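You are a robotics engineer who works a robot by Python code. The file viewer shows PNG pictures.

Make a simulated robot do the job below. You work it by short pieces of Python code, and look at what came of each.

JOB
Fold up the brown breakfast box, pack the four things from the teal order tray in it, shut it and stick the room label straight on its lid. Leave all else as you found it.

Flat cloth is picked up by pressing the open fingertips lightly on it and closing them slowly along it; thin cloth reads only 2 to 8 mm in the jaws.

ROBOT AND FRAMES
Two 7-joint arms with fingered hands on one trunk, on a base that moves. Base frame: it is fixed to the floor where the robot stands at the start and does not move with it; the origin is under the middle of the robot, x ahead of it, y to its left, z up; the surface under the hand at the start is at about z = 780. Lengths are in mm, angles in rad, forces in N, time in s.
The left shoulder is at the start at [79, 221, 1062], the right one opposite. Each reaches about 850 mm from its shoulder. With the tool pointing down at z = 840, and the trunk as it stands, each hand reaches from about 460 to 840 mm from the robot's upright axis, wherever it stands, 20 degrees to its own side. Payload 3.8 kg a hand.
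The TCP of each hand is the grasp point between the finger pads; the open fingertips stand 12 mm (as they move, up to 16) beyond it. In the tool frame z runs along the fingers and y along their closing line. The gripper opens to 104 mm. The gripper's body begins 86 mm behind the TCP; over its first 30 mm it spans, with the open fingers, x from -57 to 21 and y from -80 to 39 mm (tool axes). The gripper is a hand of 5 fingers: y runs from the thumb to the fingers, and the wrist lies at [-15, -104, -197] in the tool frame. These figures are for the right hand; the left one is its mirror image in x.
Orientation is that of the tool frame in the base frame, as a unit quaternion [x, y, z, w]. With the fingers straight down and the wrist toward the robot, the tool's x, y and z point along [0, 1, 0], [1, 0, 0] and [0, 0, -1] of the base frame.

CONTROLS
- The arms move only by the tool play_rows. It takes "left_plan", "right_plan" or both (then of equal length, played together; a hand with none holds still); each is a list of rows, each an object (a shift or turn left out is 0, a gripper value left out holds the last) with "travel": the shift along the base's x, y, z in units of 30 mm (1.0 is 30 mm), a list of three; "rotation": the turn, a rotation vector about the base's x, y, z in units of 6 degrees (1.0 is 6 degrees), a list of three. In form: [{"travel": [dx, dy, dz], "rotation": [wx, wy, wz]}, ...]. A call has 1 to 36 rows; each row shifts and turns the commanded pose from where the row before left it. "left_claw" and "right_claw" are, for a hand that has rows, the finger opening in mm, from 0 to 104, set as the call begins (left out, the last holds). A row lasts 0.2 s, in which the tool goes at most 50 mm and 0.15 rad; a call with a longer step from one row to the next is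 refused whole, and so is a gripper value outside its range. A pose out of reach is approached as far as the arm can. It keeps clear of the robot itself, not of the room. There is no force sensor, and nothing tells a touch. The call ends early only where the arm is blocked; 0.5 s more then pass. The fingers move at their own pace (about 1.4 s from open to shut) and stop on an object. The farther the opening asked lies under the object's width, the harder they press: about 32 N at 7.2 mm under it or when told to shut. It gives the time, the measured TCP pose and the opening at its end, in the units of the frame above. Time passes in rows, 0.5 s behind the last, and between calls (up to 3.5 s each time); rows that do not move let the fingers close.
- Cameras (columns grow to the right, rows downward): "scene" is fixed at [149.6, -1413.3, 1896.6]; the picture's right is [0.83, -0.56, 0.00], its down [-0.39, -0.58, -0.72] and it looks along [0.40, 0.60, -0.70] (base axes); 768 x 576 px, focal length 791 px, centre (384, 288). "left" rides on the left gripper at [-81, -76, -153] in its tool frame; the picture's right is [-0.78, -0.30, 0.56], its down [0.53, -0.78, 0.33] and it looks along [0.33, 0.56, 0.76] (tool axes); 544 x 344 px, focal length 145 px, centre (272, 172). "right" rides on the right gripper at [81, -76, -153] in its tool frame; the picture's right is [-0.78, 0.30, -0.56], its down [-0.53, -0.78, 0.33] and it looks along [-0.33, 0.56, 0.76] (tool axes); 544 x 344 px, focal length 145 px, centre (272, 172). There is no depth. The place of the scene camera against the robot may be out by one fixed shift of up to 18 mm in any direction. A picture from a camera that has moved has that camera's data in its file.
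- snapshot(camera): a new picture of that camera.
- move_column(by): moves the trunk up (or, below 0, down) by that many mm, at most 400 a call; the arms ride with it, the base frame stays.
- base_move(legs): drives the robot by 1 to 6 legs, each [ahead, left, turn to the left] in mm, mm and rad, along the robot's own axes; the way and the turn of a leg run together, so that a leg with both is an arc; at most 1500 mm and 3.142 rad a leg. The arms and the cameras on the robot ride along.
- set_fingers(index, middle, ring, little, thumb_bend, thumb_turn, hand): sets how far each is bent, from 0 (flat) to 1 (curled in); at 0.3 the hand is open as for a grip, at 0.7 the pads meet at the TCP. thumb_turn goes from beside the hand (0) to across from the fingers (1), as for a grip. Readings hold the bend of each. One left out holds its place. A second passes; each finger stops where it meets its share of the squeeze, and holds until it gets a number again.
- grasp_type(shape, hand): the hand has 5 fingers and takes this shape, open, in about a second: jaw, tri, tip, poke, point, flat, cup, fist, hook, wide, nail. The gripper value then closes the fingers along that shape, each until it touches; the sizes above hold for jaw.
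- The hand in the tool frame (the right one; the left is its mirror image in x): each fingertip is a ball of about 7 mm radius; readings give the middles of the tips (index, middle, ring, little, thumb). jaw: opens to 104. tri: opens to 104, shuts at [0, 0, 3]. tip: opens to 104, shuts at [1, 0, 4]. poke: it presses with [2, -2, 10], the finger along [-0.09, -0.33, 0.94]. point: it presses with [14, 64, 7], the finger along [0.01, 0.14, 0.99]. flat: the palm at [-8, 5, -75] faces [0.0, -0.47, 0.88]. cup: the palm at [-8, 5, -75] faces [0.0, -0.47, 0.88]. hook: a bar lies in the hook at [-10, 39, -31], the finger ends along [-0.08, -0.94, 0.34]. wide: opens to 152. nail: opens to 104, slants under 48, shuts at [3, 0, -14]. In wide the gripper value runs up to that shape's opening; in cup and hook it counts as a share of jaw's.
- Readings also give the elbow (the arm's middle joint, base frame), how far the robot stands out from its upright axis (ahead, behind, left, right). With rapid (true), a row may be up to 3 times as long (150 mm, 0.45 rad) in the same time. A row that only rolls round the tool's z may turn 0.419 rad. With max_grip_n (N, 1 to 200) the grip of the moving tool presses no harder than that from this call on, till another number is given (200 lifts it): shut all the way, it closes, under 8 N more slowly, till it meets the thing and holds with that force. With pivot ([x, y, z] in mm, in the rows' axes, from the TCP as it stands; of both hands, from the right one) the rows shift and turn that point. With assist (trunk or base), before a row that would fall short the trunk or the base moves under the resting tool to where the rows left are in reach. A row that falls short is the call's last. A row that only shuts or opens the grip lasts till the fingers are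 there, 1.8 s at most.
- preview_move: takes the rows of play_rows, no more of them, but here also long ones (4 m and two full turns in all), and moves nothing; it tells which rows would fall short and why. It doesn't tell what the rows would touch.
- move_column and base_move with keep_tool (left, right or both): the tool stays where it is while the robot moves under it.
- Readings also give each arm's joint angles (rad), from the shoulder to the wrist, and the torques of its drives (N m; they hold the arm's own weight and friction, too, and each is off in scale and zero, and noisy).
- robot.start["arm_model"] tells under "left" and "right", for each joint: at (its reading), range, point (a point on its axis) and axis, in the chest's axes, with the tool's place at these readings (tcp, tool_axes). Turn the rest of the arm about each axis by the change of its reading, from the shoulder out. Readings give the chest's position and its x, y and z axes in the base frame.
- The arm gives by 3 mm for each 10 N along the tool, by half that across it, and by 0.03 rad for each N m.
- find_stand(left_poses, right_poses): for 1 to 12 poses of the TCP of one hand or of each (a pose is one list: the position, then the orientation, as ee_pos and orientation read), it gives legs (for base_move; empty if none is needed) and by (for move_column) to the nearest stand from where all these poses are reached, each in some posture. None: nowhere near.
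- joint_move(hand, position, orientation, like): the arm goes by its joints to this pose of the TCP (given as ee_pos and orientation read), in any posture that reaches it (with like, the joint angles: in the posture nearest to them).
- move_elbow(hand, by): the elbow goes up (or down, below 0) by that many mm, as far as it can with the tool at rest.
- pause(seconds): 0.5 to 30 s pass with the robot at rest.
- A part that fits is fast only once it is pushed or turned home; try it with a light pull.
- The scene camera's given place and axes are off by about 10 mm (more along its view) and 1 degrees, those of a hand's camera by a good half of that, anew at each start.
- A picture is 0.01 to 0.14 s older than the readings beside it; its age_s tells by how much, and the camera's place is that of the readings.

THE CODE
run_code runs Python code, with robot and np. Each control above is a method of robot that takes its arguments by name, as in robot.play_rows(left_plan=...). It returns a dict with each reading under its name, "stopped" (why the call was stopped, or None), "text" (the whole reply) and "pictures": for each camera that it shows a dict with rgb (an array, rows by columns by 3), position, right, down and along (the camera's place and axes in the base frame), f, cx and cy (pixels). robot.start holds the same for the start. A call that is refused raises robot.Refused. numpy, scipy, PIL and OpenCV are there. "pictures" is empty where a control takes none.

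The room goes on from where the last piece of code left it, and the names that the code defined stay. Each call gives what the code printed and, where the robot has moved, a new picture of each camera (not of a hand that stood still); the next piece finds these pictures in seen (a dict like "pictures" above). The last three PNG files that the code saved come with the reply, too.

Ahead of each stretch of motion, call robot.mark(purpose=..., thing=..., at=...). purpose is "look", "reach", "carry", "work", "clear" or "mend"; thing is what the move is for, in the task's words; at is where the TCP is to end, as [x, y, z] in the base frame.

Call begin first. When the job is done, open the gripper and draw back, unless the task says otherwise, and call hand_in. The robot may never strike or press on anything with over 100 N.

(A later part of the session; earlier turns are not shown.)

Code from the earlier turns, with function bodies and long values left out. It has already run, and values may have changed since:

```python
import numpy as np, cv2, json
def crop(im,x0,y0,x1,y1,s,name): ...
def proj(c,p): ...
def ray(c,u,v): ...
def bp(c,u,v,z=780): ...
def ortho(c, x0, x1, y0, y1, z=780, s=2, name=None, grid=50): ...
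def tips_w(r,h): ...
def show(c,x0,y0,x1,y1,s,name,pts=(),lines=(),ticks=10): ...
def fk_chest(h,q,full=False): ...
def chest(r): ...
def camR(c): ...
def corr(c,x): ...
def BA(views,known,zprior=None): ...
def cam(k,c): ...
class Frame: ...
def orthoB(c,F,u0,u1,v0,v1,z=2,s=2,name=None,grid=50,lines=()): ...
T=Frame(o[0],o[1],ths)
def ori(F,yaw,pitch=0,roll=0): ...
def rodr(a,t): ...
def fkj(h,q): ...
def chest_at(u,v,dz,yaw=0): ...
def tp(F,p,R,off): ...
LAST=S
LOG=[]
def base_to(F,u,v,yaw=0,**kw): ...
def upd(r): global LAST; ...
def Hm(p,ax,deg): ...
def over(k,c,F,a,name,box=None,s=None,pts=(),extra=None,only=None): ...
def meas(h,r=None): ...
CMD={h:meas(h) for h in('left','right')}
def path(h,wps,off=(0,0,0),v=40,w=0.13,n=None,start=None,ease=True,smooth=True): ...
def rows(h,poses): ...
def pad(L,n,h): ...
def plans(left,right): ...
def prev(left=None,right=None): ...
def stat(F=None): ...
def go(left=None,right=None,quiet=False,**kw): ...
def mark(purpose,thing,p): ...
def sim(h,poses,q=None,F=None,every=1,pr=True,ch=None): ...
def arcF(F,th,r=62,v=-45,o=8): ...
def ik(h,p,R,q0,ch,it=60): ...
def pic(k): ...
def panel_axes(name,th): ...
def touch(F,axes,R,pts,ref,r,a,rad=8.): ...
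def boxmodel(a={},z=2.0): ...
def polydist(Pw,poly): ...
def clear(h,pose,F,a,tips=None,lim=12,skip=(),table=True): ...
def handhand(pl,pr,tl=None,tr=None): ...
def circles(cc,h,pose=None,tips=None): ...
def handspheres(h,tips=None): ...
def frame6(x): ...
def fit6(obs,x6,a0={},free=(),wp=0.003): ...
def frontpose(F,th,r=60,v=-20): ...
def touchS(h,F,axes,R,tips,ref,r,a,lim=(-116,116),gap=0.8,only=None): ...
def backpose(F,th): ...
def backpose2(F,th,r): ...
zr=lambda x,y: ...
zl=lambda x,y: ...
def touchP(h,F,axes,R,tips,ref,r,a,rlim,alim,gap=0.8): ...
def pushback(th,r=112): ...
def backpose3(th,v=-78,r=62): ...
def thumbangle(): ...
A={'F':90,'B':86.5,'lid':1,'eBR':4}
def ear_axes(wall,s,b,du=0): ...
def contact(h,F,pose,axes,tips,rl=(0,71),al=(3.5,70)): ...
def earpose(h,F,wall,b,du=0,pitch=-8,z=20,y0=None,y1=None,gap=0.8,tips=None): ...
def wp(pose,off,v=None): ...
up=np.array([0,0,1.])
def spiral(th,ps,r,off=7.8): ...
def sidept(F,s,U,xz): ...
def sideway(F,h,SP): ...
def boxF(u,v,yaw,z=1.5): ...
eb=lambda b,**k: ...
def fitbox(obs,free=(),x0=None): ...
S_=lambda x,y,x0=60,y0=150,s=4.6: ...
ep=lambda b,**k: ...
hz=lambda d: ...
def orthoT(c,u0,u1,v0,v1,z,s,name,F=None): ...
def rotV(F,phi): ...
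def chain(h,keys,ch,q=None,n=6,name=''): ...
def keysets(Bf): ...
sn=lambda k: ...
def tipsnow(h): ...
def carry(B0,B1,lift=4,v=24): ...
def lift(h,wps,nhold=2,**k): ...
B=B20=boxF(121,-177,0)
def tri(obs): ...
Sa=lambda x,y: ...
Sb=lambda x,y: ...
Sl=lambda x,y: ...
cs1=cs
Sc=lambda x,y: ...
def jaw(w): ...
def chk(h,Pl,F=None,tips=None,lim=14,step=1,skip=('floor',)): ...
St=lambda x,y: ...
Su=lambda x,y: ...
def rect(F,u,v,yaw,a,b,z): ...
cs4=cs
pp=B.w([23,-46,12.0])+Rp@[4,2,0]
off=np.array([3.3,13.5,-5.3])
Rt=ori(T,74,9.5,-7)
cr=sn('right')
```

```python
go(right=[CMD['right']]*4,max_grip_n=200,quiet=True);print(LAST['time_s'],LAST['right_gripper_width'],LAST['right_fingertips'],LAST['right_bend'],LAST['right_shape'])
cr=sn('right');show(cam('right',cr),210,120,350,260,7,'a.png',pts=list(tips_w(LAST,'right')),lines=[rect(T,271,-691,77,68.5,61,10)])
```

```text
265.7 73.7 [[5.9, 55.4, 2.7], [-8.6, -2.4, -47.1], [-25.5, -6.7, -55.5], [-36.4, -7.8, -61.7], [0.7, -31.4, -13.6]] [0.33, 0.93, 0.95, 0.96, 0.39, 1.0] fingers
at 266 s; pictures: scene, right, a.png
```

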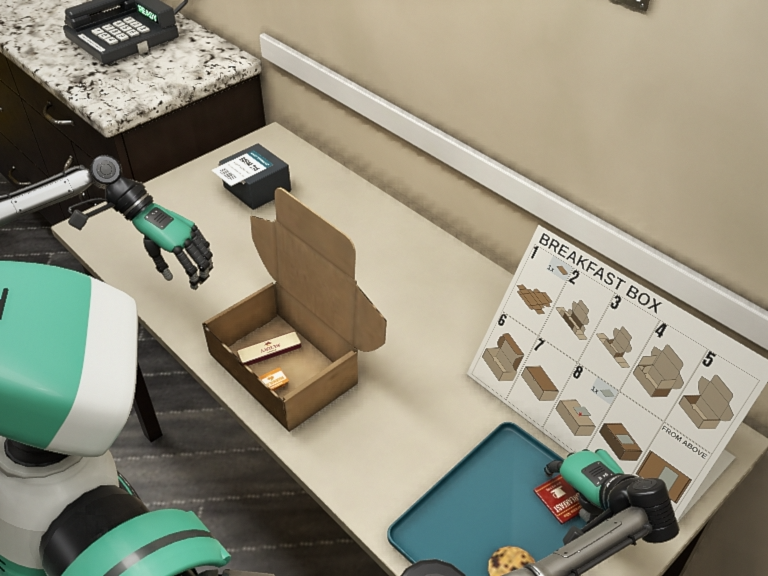

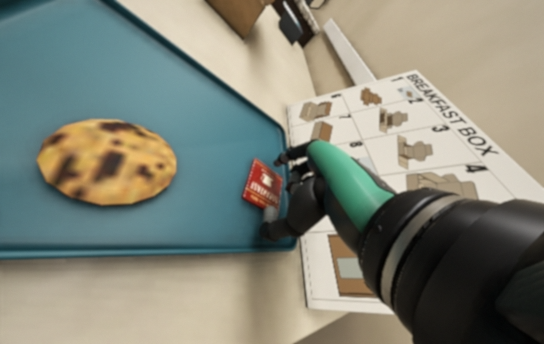

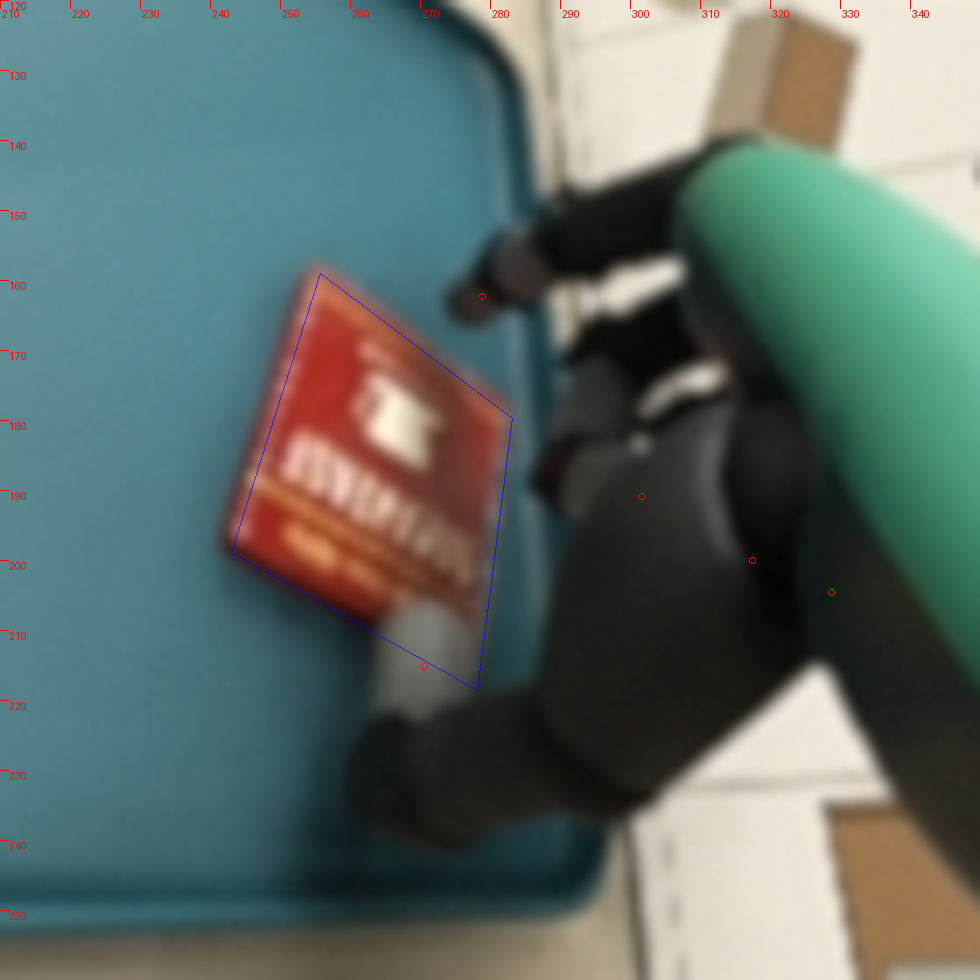

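```python
p_,R_=meas('right');C_=cam('right',cr)
def toolplane(C_,px,x0,p_,R_):
    o=(C_['position']-p_)@R_;d=ray(C_,*px)@R_;t=(x0-o[0])/d[0];return (o+t*d).round(1)
for nm,q,x0 in[('thIP',(385,775),0.7),('thTip',(422,650),0.7),('thEnd',(422,600),.7),('idxTip',(472,302),6),('idxDIP',(497,285),6)]: print(nm,toolplane(C_,(210+q[0]/7,120+q[1]/7),x0,p_,R_))
off=np.array([3.3,14.5,-5.4]);Rt=ori(T,74,9.0,-7)
go(right=path('right',[(T.w([269.5,-692.5,15.5]),Rt)],off=off,v=6))
print(LAST['right_fingertips'],LAST['right_joint torques'])
cr=pic('right');show(cam('right',cr),210,120,350,260,7,'a.png',pts=list(tips_w(LAST,'right')),lines=[rect(T,271,-691,77,68.5,61,10)])
```

```text
thIP [  0.7 -49.1 -11.9]
thTip [  0.7 -28.1 -11. ]
thEnd [  0.7 -17.9  -5.4]
idxTip [ 6.  55.7  6.7]
idxDIP [ 6.  56.  -2.5]
left tcp [ 57.6  17.  134.7] err [-0.8  0.1  0. ] rot [ 0.  -0.1  0.1] w 46.0 bend [0.52, 0.52, 0.52, 0.52, 0.52, 1.0] 
   q [1.667, 1.621, -1.349, 1.806, 2.292, -1.257, -1.122] elb [-299.  176.  287.] 
   tips [[62.6, -13.9, 135.2], [78.7, -8.5, 135.8], [94.3, -2.3, 137.9], [108.0, 2.8, 151.6], [46.5, 46.6, 126.7]]
right tcp [ 269.6 -706.2    7.2] err [ 0.1  0.4 -1.1] rot [ 0.1 -0.2  0.1] w 79.0 bend [0.28, 0.93, 0.95, 0.96, 0.39, 1.0] 
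   q [1.529, 0.733, -1.248, 0.534, 2.173, -1.354, -1.693] elb [ -89. -732.  232.] 
   tips [[280.8, -646.6, 14.4], [269.5, -716.5, 54.0], [283.0, -726.5, 63.6], [292.0, -731.5, 70.9], [258.3, -737.4, 15.4]]
[[5.8, 60.8, 1.8], [-8.6, -2.4, -47.1], [-25.5, -6.7, -55.5], [-36.4, -7.8, -61.7], [0.7, -31.4, -13.6]] [16.45, 0.9, 4.74, 1.36, 0.75, 0.12, 0.11]
at 267 s; pictures: scene, right, a.png
```

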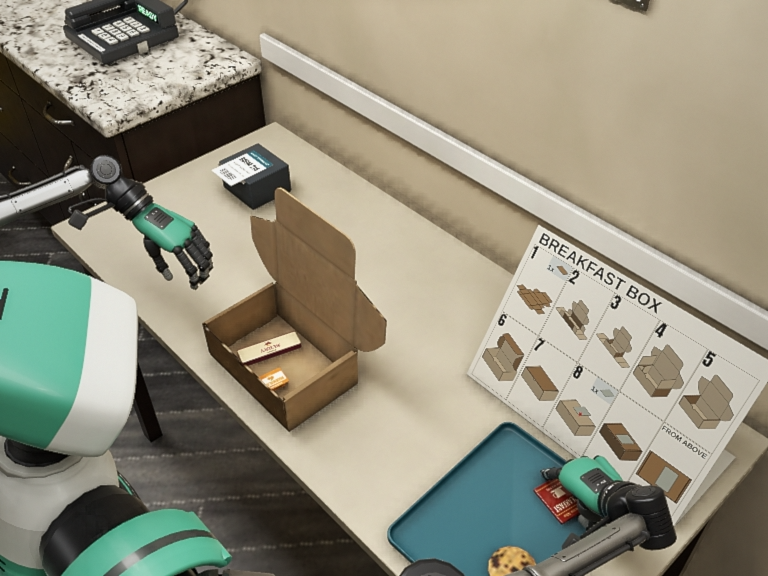

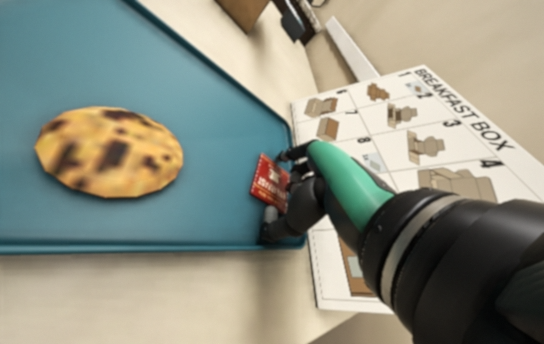

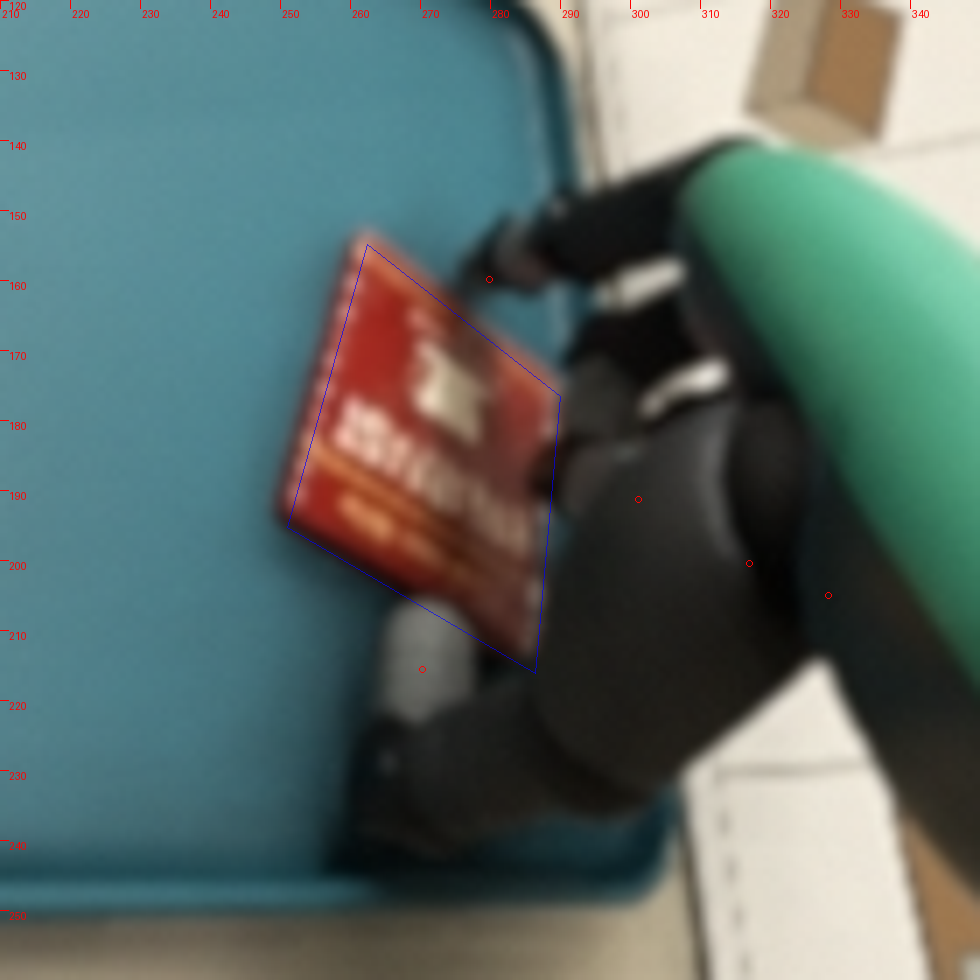

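```python
go(right=path('right',[(T.w([269.9,-691,11.3]),Rt)],off=off,v=2.2),max_grip_n=12,quiet=True)
print(T.l(tips_w(LAST,'right'))[[0,4]].round(1).tolist(),((meas('right')[0]-CMD['right'][0])@T.R).round(1),LAST['right_fingertips'],LAST['right_joint torques'])
cr=pic('right');show(cam('right',cr),230,130,320,250,9,'a.png',pts=list(tips_w(LAST,'right')))
```

```text
[[281.2, -646.1, 10.5], [258.6, -737.0, 11.5]] [ 0.1 -0.6 -0.8] [[5.8, 60.8, 1.8], [-8.6, -2.4, -47.1], [-25.5, -6.7, -55.5], [-36.4, -7.8, -61.7], [0.7, -31.4, -13.6]] [17.35, 1.21, 4.66, 1.21, 0.76, 0.09, 0.11]
at 268 s; pictures: scene, right, a.png
```

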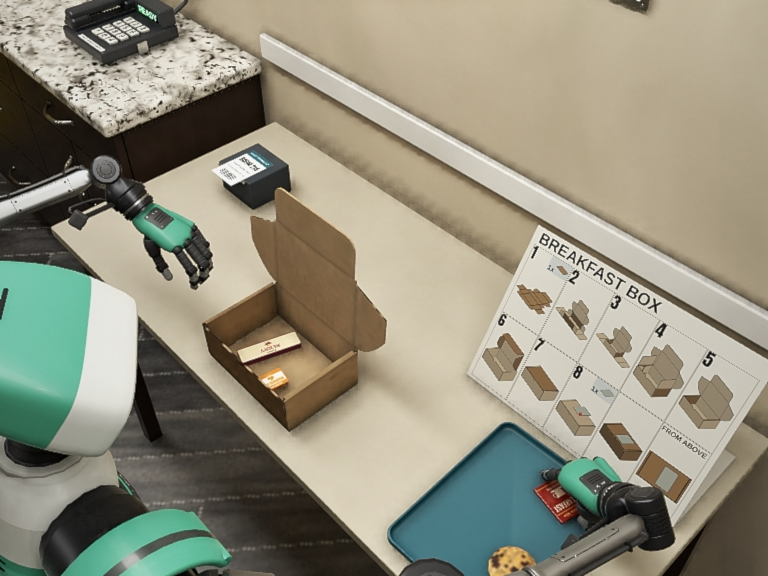

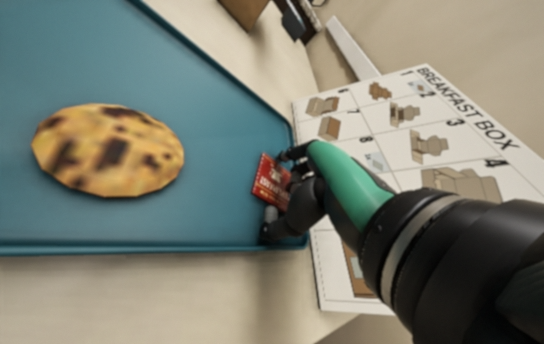

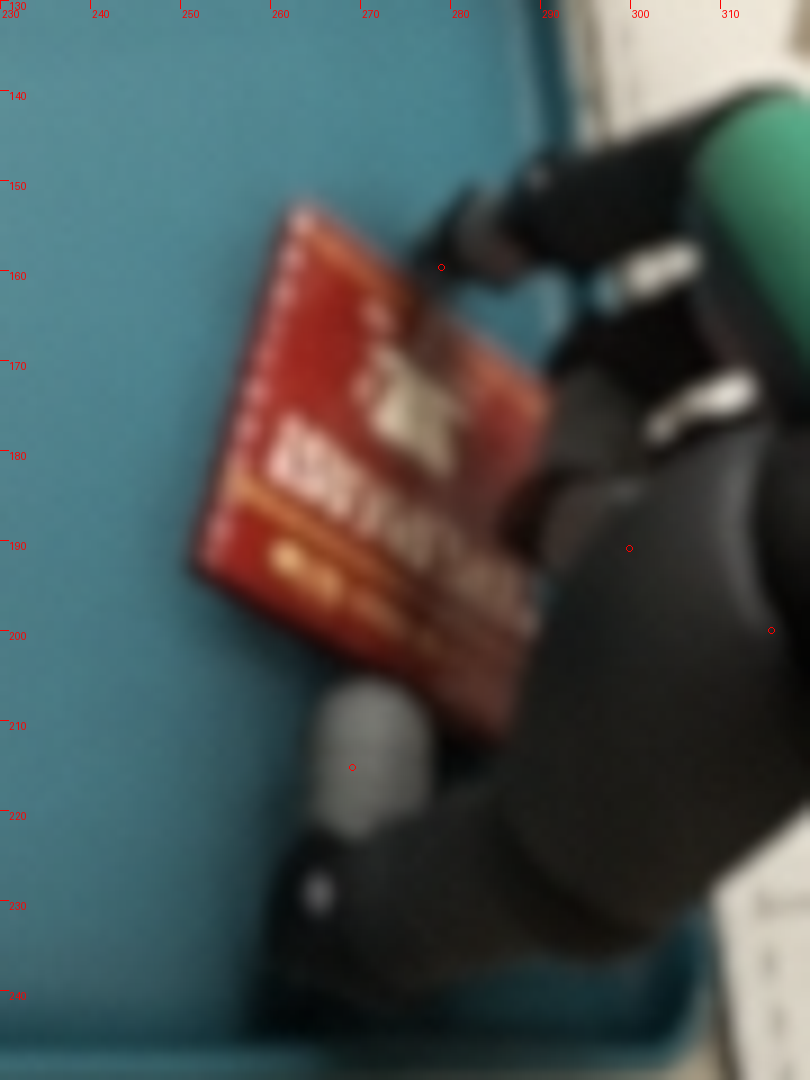

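```python
Rt=ori(T,74,10.2,-7)
go(right=path('right',[(T.w([270.1,-690,9.6]),Rt)],off=off,v=1.5,w=0.02),quiet=True)
print(T.l(tips_w(LAST,'right'))[[0,4]].round(1).tolist(),((meas('right')[0]-CMD['right'][0])@T.R).round(1),LAST['right_fingertips'],LAST['right_joint torques'])
```

```text
[[280.8, -644.0, 11.6], [258.0, -734.6, 11.6]] [-0.7  0.5  1.1] [[5.8, 60.8, 1.8], [-8.6, -2.4, -47.1], [-25.5, -6.7, -55.5], [-36.4, -7.8, -61.7], [0.6, -31.1, -14.2]] [14.72, 1.07, 3.61, 1.69, 0.54, 0.28, 0.11]
at 269 s; pictures: scene
```

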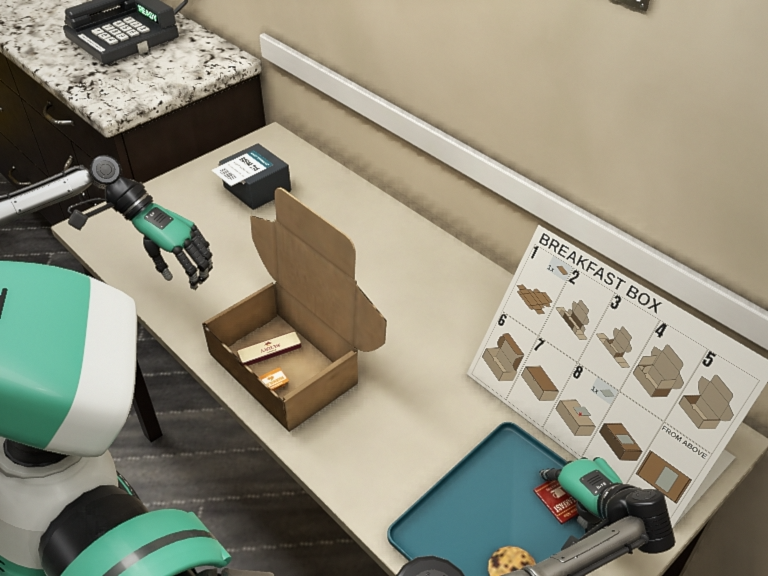

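```python
def rep(): print(LAST['time_s'],T.l(tips_w(LAST,'right'))[[0,4]].round(1).tolist(),((meas('right')[0]-CMD['right'][0])@T.R).round(1),np.array(LAST['right_fingertips'])[[0,4]].tolist(),LAST['right_bend'],LAST['right_gripper_width'],LAST['right_joint torques'])
upd(robot.set_fingers(index=0.6,hand='right'));rep()
cr=sn('right');show(cam('right',cr),230,130,320,250,9,'a.png',pts=list(tips_w(LAST,'right')))
```

```text
270.3 [[276.5, -651.1, 7.9], [259.2, -733.4, 12.9]] [0.7 1.5 2.6] [[9.6, 50.5, 5.5], [0.9, -30.8, -14.5]] [0.34, 0.93, 0.95, 0.96, 0.39, 1.0] 69.8 [12.88, 2.84, 2.36, 0.14, -0.47, -0.09, 0.0]
at 270 s; pictures: scene, right, a.png
```

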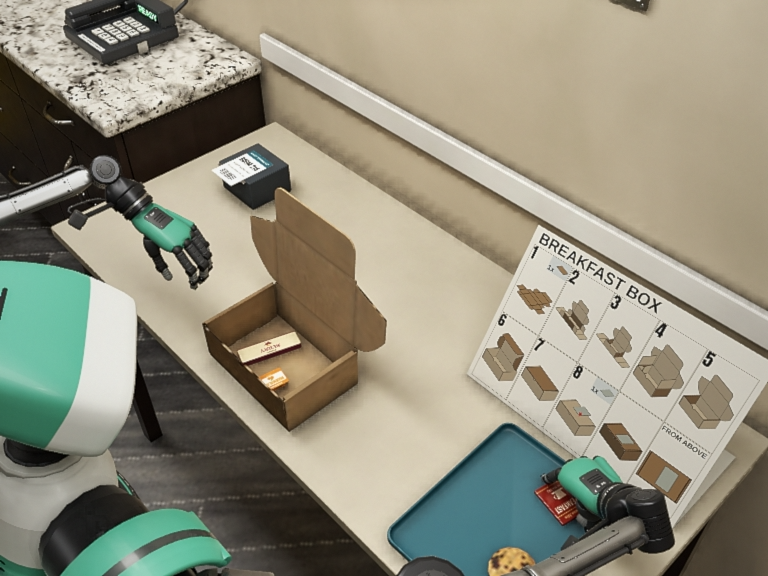

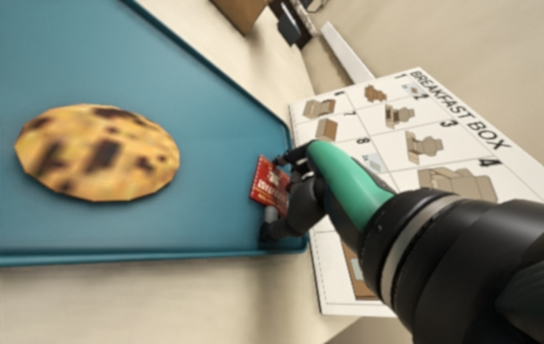

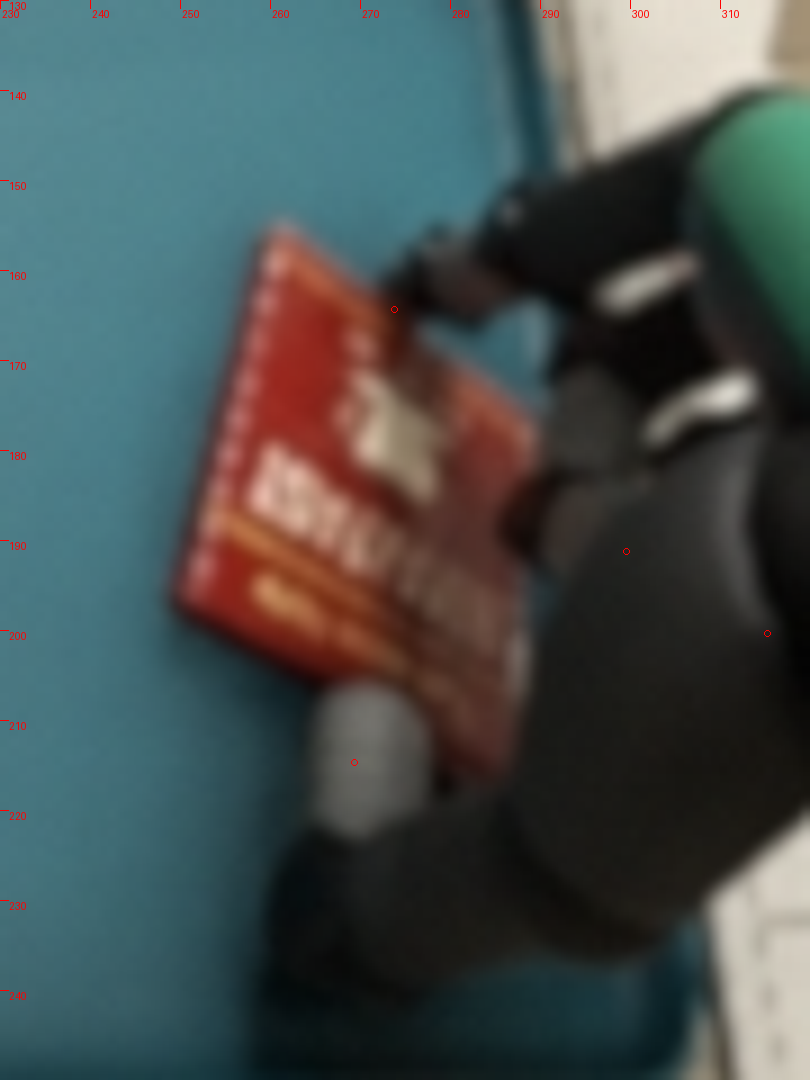

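```python
p0,Ra=CMD['right'];oi=np.array([8,51,5.]);Rt=ori(T,74,11.8,-7)
go(right=pad(path('right',[(p0+Ra@oi+up*2.0,Rt)],off=oi,v=1,w=0.01),5,'right'),quiet=True);rep()
cr=sn('right');show(cam('right',cr),230,130,320,250,9,'a.png',pts=list(tips_w(LAST,'right')))
```

```text
271.3 [[275.7, -652.0, 9.3], [258.3, -734.1, 12.0]] [0.4 0.9 2.1] [[10.0, 50.1, 4.9], [1.4, -31.1, -14.3]] [0.34, 0.93, 0.95, 0.96, 0.39, 1.0] 69.3 [14.19, 1.73, 2.58, 0.24, -0.28, 0.04, 0.02]
at 271 s; pictures: scene, a.png
```

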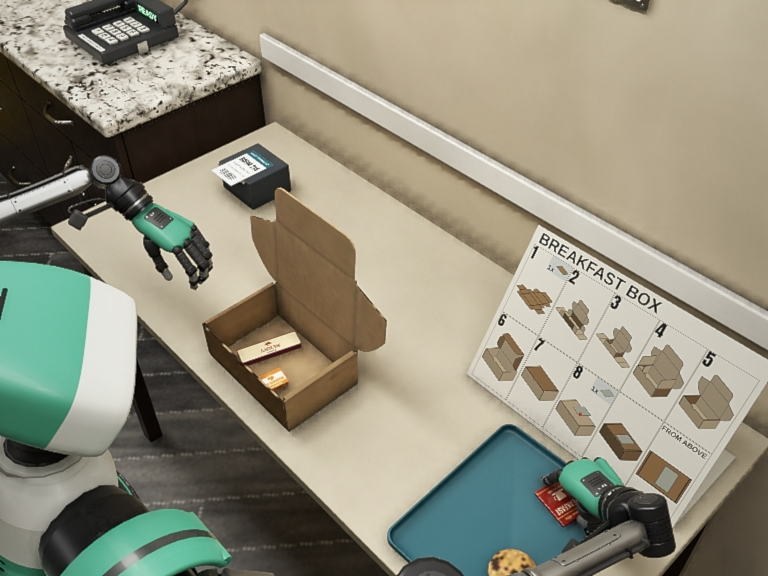

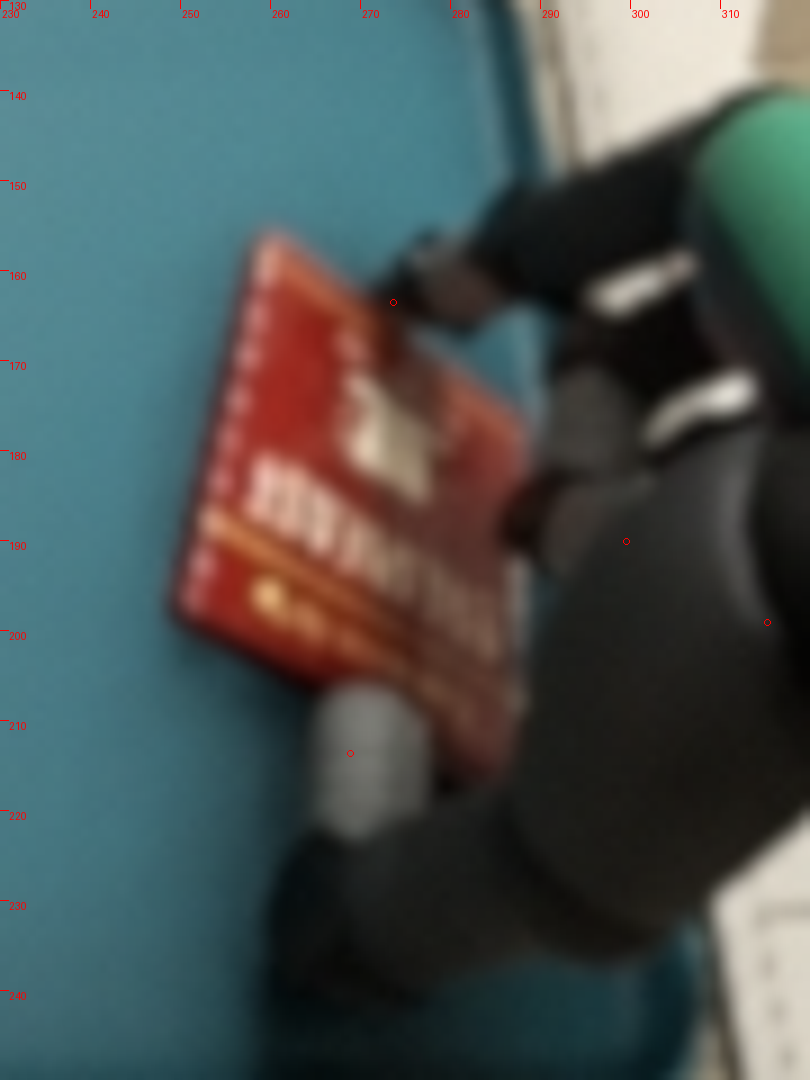

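```python
import cv2
def shift(c0,c1,box,z):
    x0,y0,x1,y1=box;g=lambda c:cv2.resize(np.asarray(c['rgb']).astype(np.float32),None,fx=6,fy=6,interpolation=cv2.INTER_CUBIC)
    a,b=g(c0),g(c1);t=a[y0*6:y1*6,x0*6:x1*6];m=10
    s=b[max(0,(y0-m)*6):(y1+m)*6,(x0-m)*6:(x1+m)*6];r=cv2.matchTemplate(s,t,cv2.TM_CCOEFF_NORMED);_,mx,_,l=cv2.minMaxLoc(r)
    d=np.array(l)/6-m;c=np.array([(x0+x1)/2,(y0+y1)/2]);C=cam('scene',c0)
    return d.round(2),round(mx,2),(T.l(bp(C,*(c+d),780+z))-T.l(bp(C,*c,780+z))).round(1)
cs=sn('scene')
print('tray far-left',shift(cs1,cs,(495,416,525,440),15));print('tray near-left',shift(cs1,cs,(382,520,405,550),15))
print('sachet',shift(cs1,cs,(529,482,548,502),9));print('cookie',shift(cs1,cs,(484,541,515,562),10))
show(cam('scene',cs),510,440,610,540,10,'a.png',pts=list(tips_w(LAST,'right')))
```

```text
tray far-left (array([0.83, 2.  ]), 1.0, array([-2.1, -3.6,  0. ]))
tray near-left (array([-0.17,  2.  ]), 0.99, array([-2.4, -2.2,  0. ]))
sachet (array([0.67, 2.  ]), 0.86, array([-2., -3.,  0.]))
cookie (array([0.  , 2.67]), 0.98, array([-3.2, -2.8,  0. ]))
at 271 s; pictures: a.png
```

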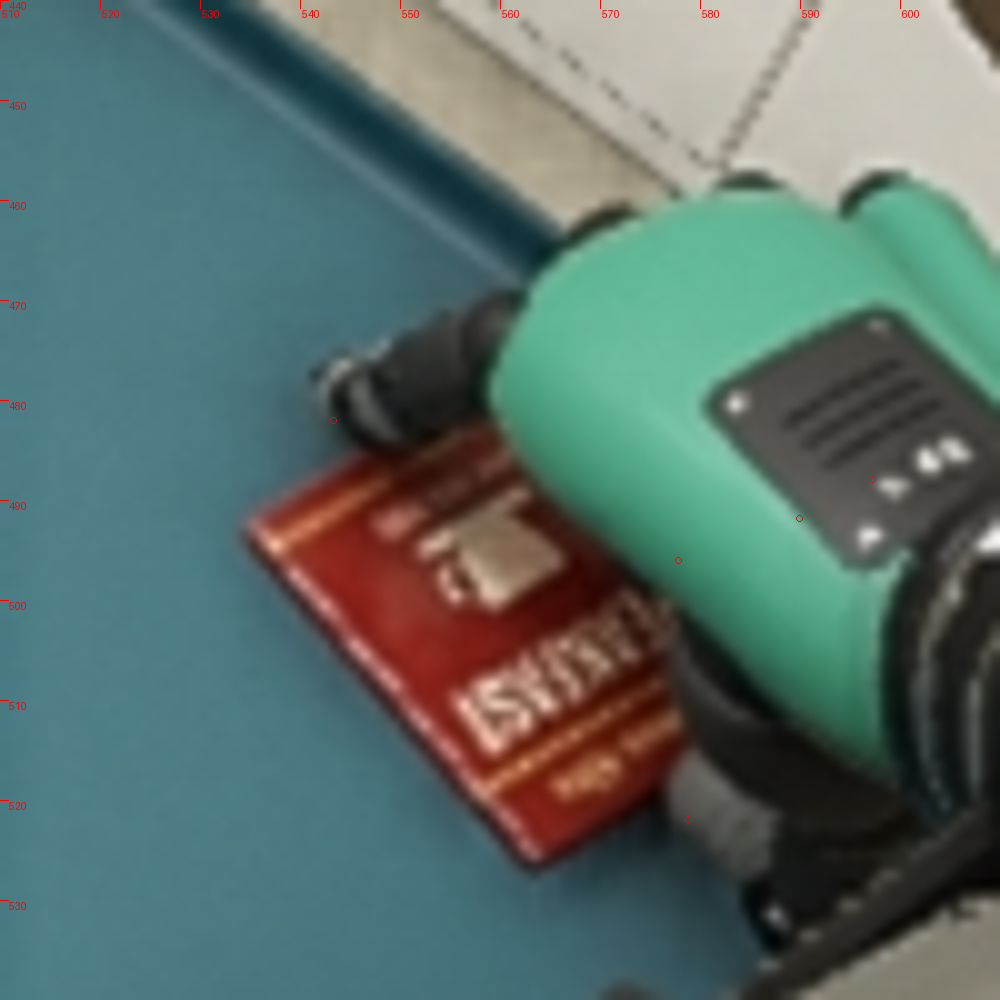

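```python
p0,Ra=CMD['right']
go(right=pad([(p0+up*1.2,Ra),(p0+up*2.4,Ra)],5,'right'),quiet=True);rep()
cr=sn('right');show(cam('right',cr),230,130,320,250,9,'a.png',pts=list(tips_w(LAST,'right')))
```

```text
272.4 [[276.5, -652.0, 8.9], [259.0, -733.9, 13.1]] [1.2 0.3 0.6] [[10.0, 50.5, 6.4], [2.0, -30.3, -14.5]] [0.35, 0.93, 0.95, 0.96, 0.39, 1.0] 69.0 [15.14, 2.07, 2.95, 0.78, 0.1, 0.02, 0.11]
at 272 s; pictures: scene, a.png
```

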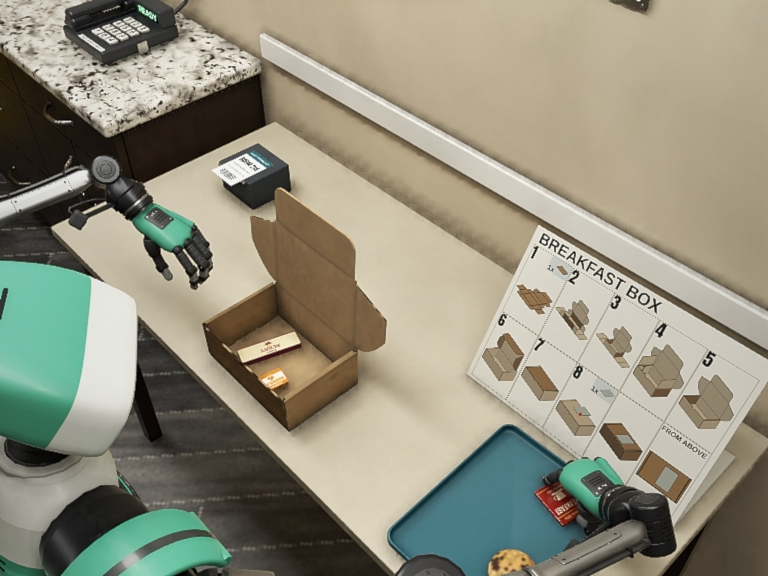

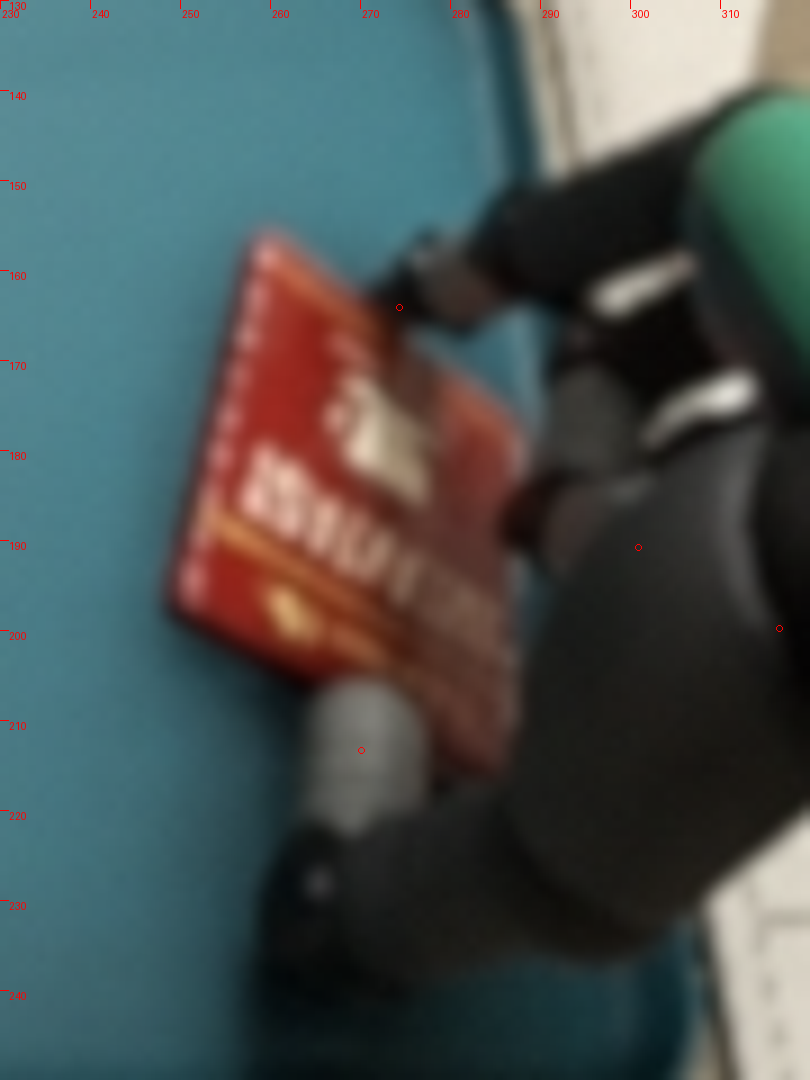

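```python
p0,Ra=CMD['right']
mark('carry','tea sachet into the box',pp)
go(right=[(p0+up*z,Ra) for z in(1.5,3.5,7,12,18,24)],quiet=True);rep()
cr=sn('right');show(cam('right',cr),230,130,320,250,9,'a.png',pts=list(tips_w(LAST,'right')))
cs=pic('scene');show(cam('scene',cs),510,440,610,540,10,'b.png',pts=list(tips_w(LAST,'right')))
```

```text
274.1 [[271.3, -653.4, 30.4], [256.8, -734.8, 34.7]] [-1.3  0.9 -1.1] [[11.9, 47.8, 6.1], [1.4, -31.9, -13.8]] [0.37, 0.93, 0.95, 0.96, 0.39, 1.0] 67.4 [16.61, 0.7, 4.63, 1.46, 0.88, 0.14, 0.13]
at 274 s; pictures: scene, right, a.png, b.png
```

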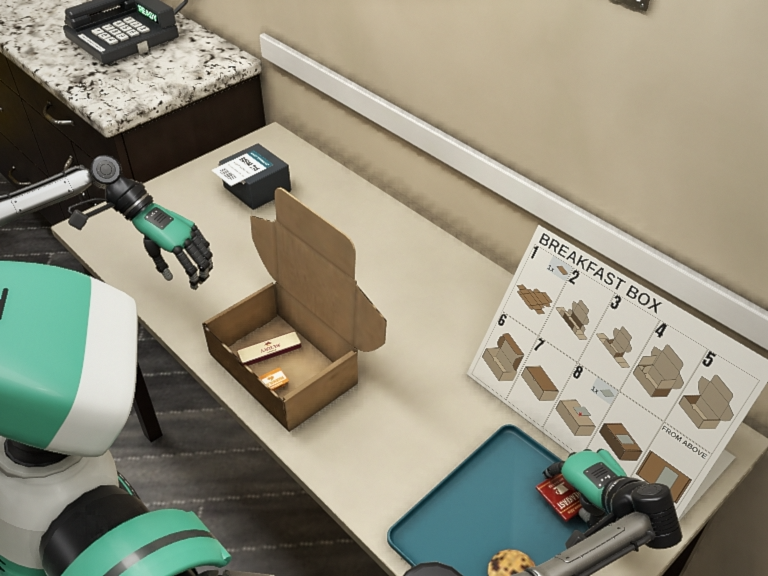

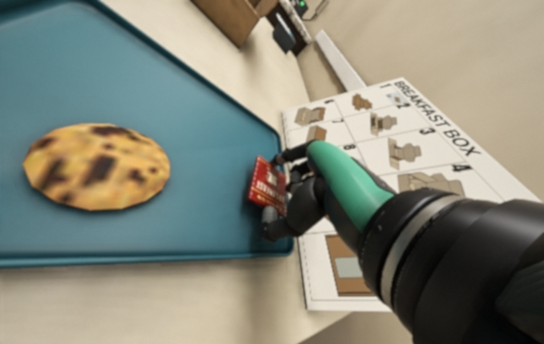

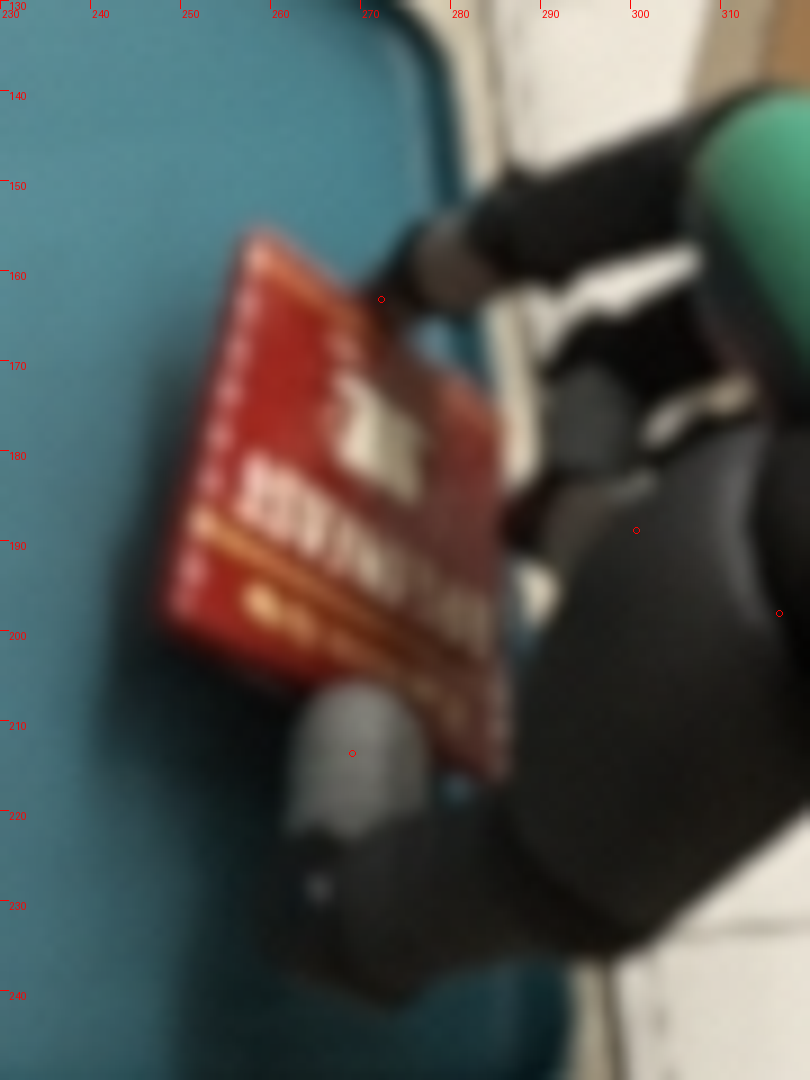

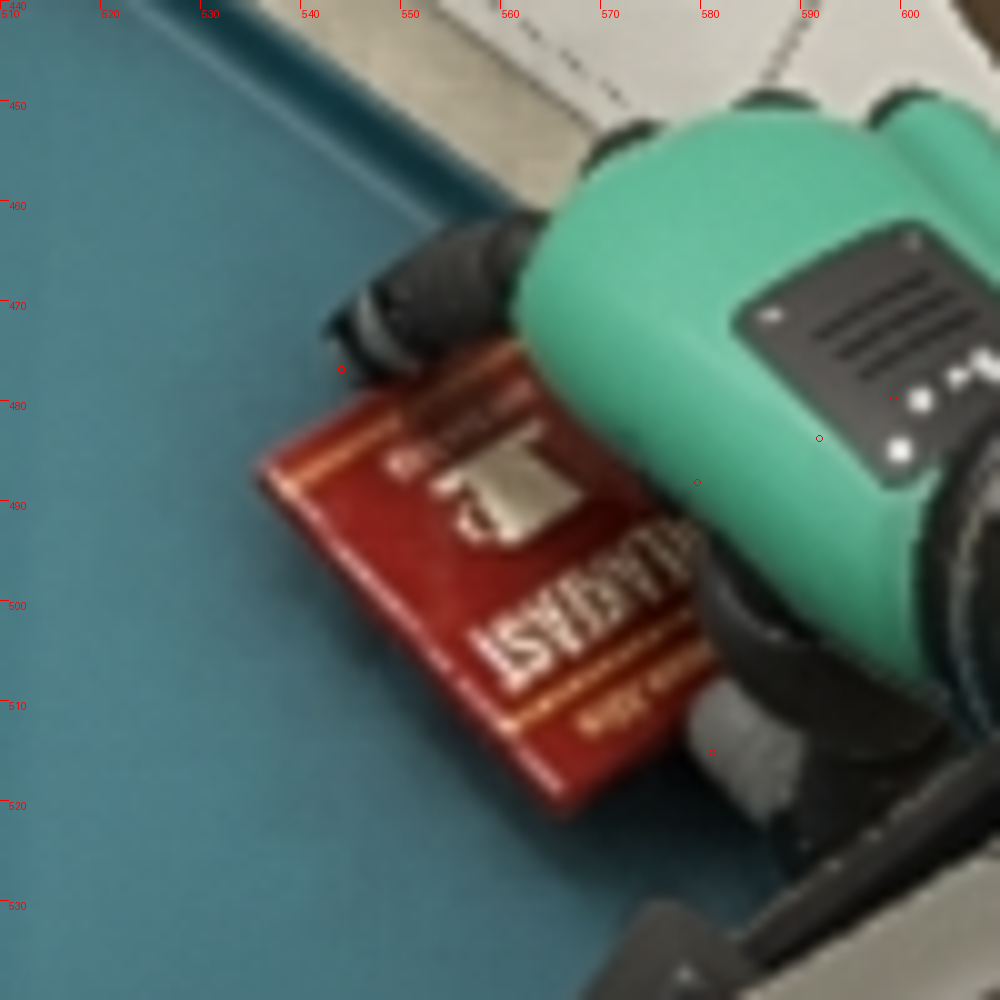

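```python
Cs_=cam('scene',cs4)
bar=np.array([B.l(bp(Cs_,170+x/4,170+y/4,780+18))[:2] for x,y in[(266,724),(497,645),(524,693),(297,775)]]);mar=np.array([B.l(bp(Cs_,170+x/4,170+y/4,780+18))[:2] for x,y in[(362,823),(440,790),(476,842),(410,878)]])
print(bar.round(),mar.round())
ot=np.array([6.5,9.5,0.5])
def inpoly_d(P2,q):
    return min(np.linalg.norm(q-(a+np.clip((q-a)@(b-a)/((b-a)@(b-a)),0,1)*(b-a))) for a,b in zip(P2,np.roll(P2,-1,0)))
for yaw in(60,68,75):
  for U,V in[(25,-38),(30,-38),(30,-42),(22,-42)]:
    R=ori(B,yaw,11.8,-7);p=B.w([U,V,4])-R@ot
    kn=B.l(p+R@[3,-52,-19]);ix=B.l(p+R@[11,53,5]);sc=B.l(rect(B,U,V,yaw+3,68.5,61,4))[:4,:2]
    print(yaw,U,V,clear('right',(p,R),B,A,lim=12,skip=('floor',),table=False),'| knuckle gap',round(kn[1]+111-11),'idx-bar',round(inpoly_d(bar,ix[:2])-6),'tea-mar',round(min(min(inpoly_d(sc,m) for m in mar),min(inpoly_d(mar,s_) for s_ in sc))),'Umax',sc[:,0].max().round())
```

```text
[[-42.  81.]
 [ 66.  47.]
 [ 56.  15.]
 [-50.  47.]] [[-45.   4.]
 [ -8.  -5.]
 [-15. -39.]
 [-49. -35.]]
60 25 -38 lit/B:9 th/IR:10 | knuckle gap 6 idx-bar 10 tea-mar 5 Umax 68.0
60 30 -38 lit/B:4 ring/B:9 lit/lid:9 th/IR:10 | knuckle gap 6 idx-bar 9 tea-mar 9 Umax 73.0
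60 30 -42 lit/B:4 th/IR:6 ring/B:9 lit/lid:9 | knuckle gap 2 idx-bar 13 tea-mar 11 Umax 73.0
60 22 -42 th/IR:6 th/eFR:12 | knuckle gap 2 idx-bar 15 tea-mar 4 Umax 65.0
68 25 -38 th/IR:5 lit/B:7 th/OR:11 lit/lid:11 | knuckle gap 2 idx-bar 10 tea-mar 7 Umax 65.0
68 30 -38 lit/B:2 th/IR:5 lit/lid:7 ring/B:9 palm/lid:9 th/OR:11 palm/B:12 | knuckle gap 2 idx-bar 8 tea-mar 12 Umax 70.0
68 30 -42 th/IR:1 lit/B:2 lit/lid:7 th/OR:7 ring/B:9 palm/lid:9 th/eFR:9 th/eBR:9 | knuckle gap -2 idx-bar 12 tea-mar 13 Umax 70.0
68 22 -42 th/IR:1 th/OR:7 th/eFR:8 lit/B:10 | knuckle gap -2 idx-bar 15 tea-mar 5 Umax 62.0
75 25 -38 th/IR:2 lit/B:6 th/OR:8 lit/lid:9 th/eBR:9 th/eFR:10 palm/lid:12 | knuckle gap 0 idx-bar 10 tea-mar 8 Umax 62.0
75 30 -38 lit/B:1 th/IR:2 lit/lid:5 palm/lid:7 th/OR:8 th/eBR:8 ring/B:9 palm/B:10 | knuckle gap 0 idx-bar 9 tea-mar 13 Umax 67.0
75 30 -42 th/IR:-2 lit/B:1 th/OR:4 th/eBR:4 lit/lid:5 palm/lid:7 th/eFR:9 ring/B:9 | knuckle gap -4 idx-bar 13 tea-mar 14 Umax 67.0
75 22 -42 th/IR:-2 th/OR:4 th/eFR:6 th/eBR:7 lit/B:9 | knuckle gap -4 idx-bar 15 tea-mar 6 Umax 59.0
at 274 s; pictures: none, as the robot has not moved
```

```python
pk,Rk=meas('right',LOG[-2]);zk=T.l(pk+Rk@ot)[2];print('z at pick',zk)
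Rp=ori(B,61,12.5,-7);pc=B.w([26,-35,zk-1.5+0.3]);p0,Ra=CMD['right']
Pr=path('right',[(T.w([235,-650,75]),Ra),(T.w([125,-470,120]),ori(T,68,12,-7)),(T.w([118,-310,125]),Rp),(pc+up*112+B.R@[-5,-4,0],Rp),(pc+up*70,Rp,30),(pc+up*12,Rp,25),(pc,Rp,7)],off=ot,v=42)
print(len(Pr));chk('right',Pr,lim=12);r=robot.preview_move(**plans(None,Pr));print(r['text'][:200])
print(np.round([B.l(q[0]+q[1]@ot) for q in Pr]).tolist())
```

```text
z at pick 6.41778106834488
21
16 [ 27. -46.  51.] lit/lid:11
17 [ 27. -46.  26.] lit/B:10 lit/lid:10
18 [ 27. -46.  13.] lit/B:9 lit/lid:11
19 [ 27. -46.   6.] lit/B:8 th/IR:12
20 [ 27. -46.   4.] lit/B:8 th/IR:12
every row is in reach
right fingertips at the last pose, as now bent (base frame): [[549.0, -541.0, 788.0], [541.0, -604.0, 831.0], [553.0, -615.0, 840.0], [561.0, -621.0, 847.0], [527.0, -621.0, 791.
[[137.0, -505.0, 43.0], [120.0, -481.0, 68.0], [100.0, -454.0, 82.0], [77.0, -424.0, 94.0], [53.0, -392.0, 103.0], [31.0, -358.0, 110.0], [13.0, -324.0, 116.0], [3.0, -290.0, 119.0], [-2.0, -253.0, 121.0], [-6.0, -214.0, 122.0], [-7.0, -174.0, 123.0], [-3.0, -135.0, 123.0], [6.0, -90.0, 123.0], [17.0, -49.0, 120.0], [23.0, -37.0, 110.0], [26.0, -35.0, 78.0], [26.0, -35.0, 51.0], [26.0, -35.0, 27.0], [26.0, -35.0, 14.0], [26.0, -35.0, 6.0], [26.0, -35.0, 5.0]]
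at 274 s; pictures: scene
```

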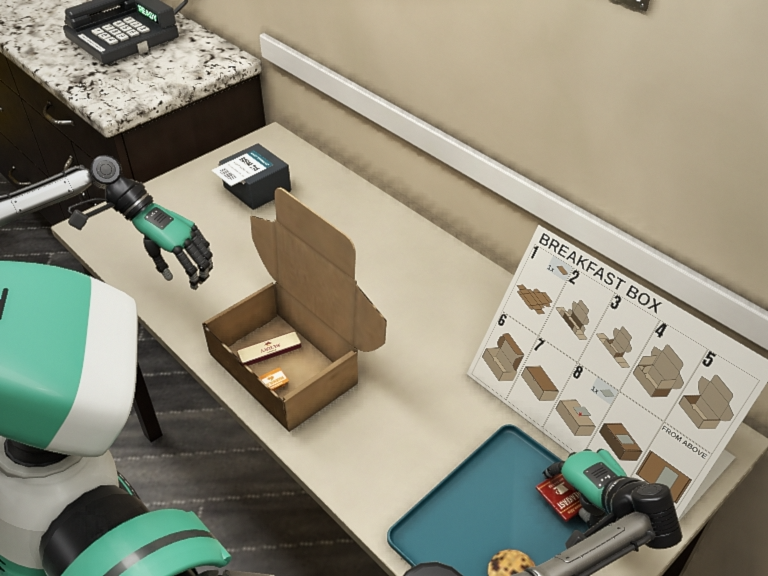

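```python
mark('carry','tea sachet into the box',Pr[-1][0])
go(right=Pr,quiet=True);rep()
cr=pic('right');cs=pic('scene')
over('right',cr,B,A,'a.png',box=(190,100,370,280),s=6,only=['floor'],pts=list(tips_w(LAST,'right')))
over('scene',cs,B,A,'b.png',box=(170,170,410,440),s=4,only=['floor','lid'])
```

```text
278.5 [[161.0, -175.2, 9.3], [128.3, -251.2, 12.1]] [-0.5  0.6  0.1] [[11.9, 47.8, 6.1], [1.4, -31.9, -13.8]] [0.37, 0.93, 0.95, 0.96, 0.39, 1.0] 67.3 [14.54, -1.4, 8.13, 2.18, -0.42, 0.94, 0.15]
at 279 s; pictures: scene, right, a.png, b.png
```

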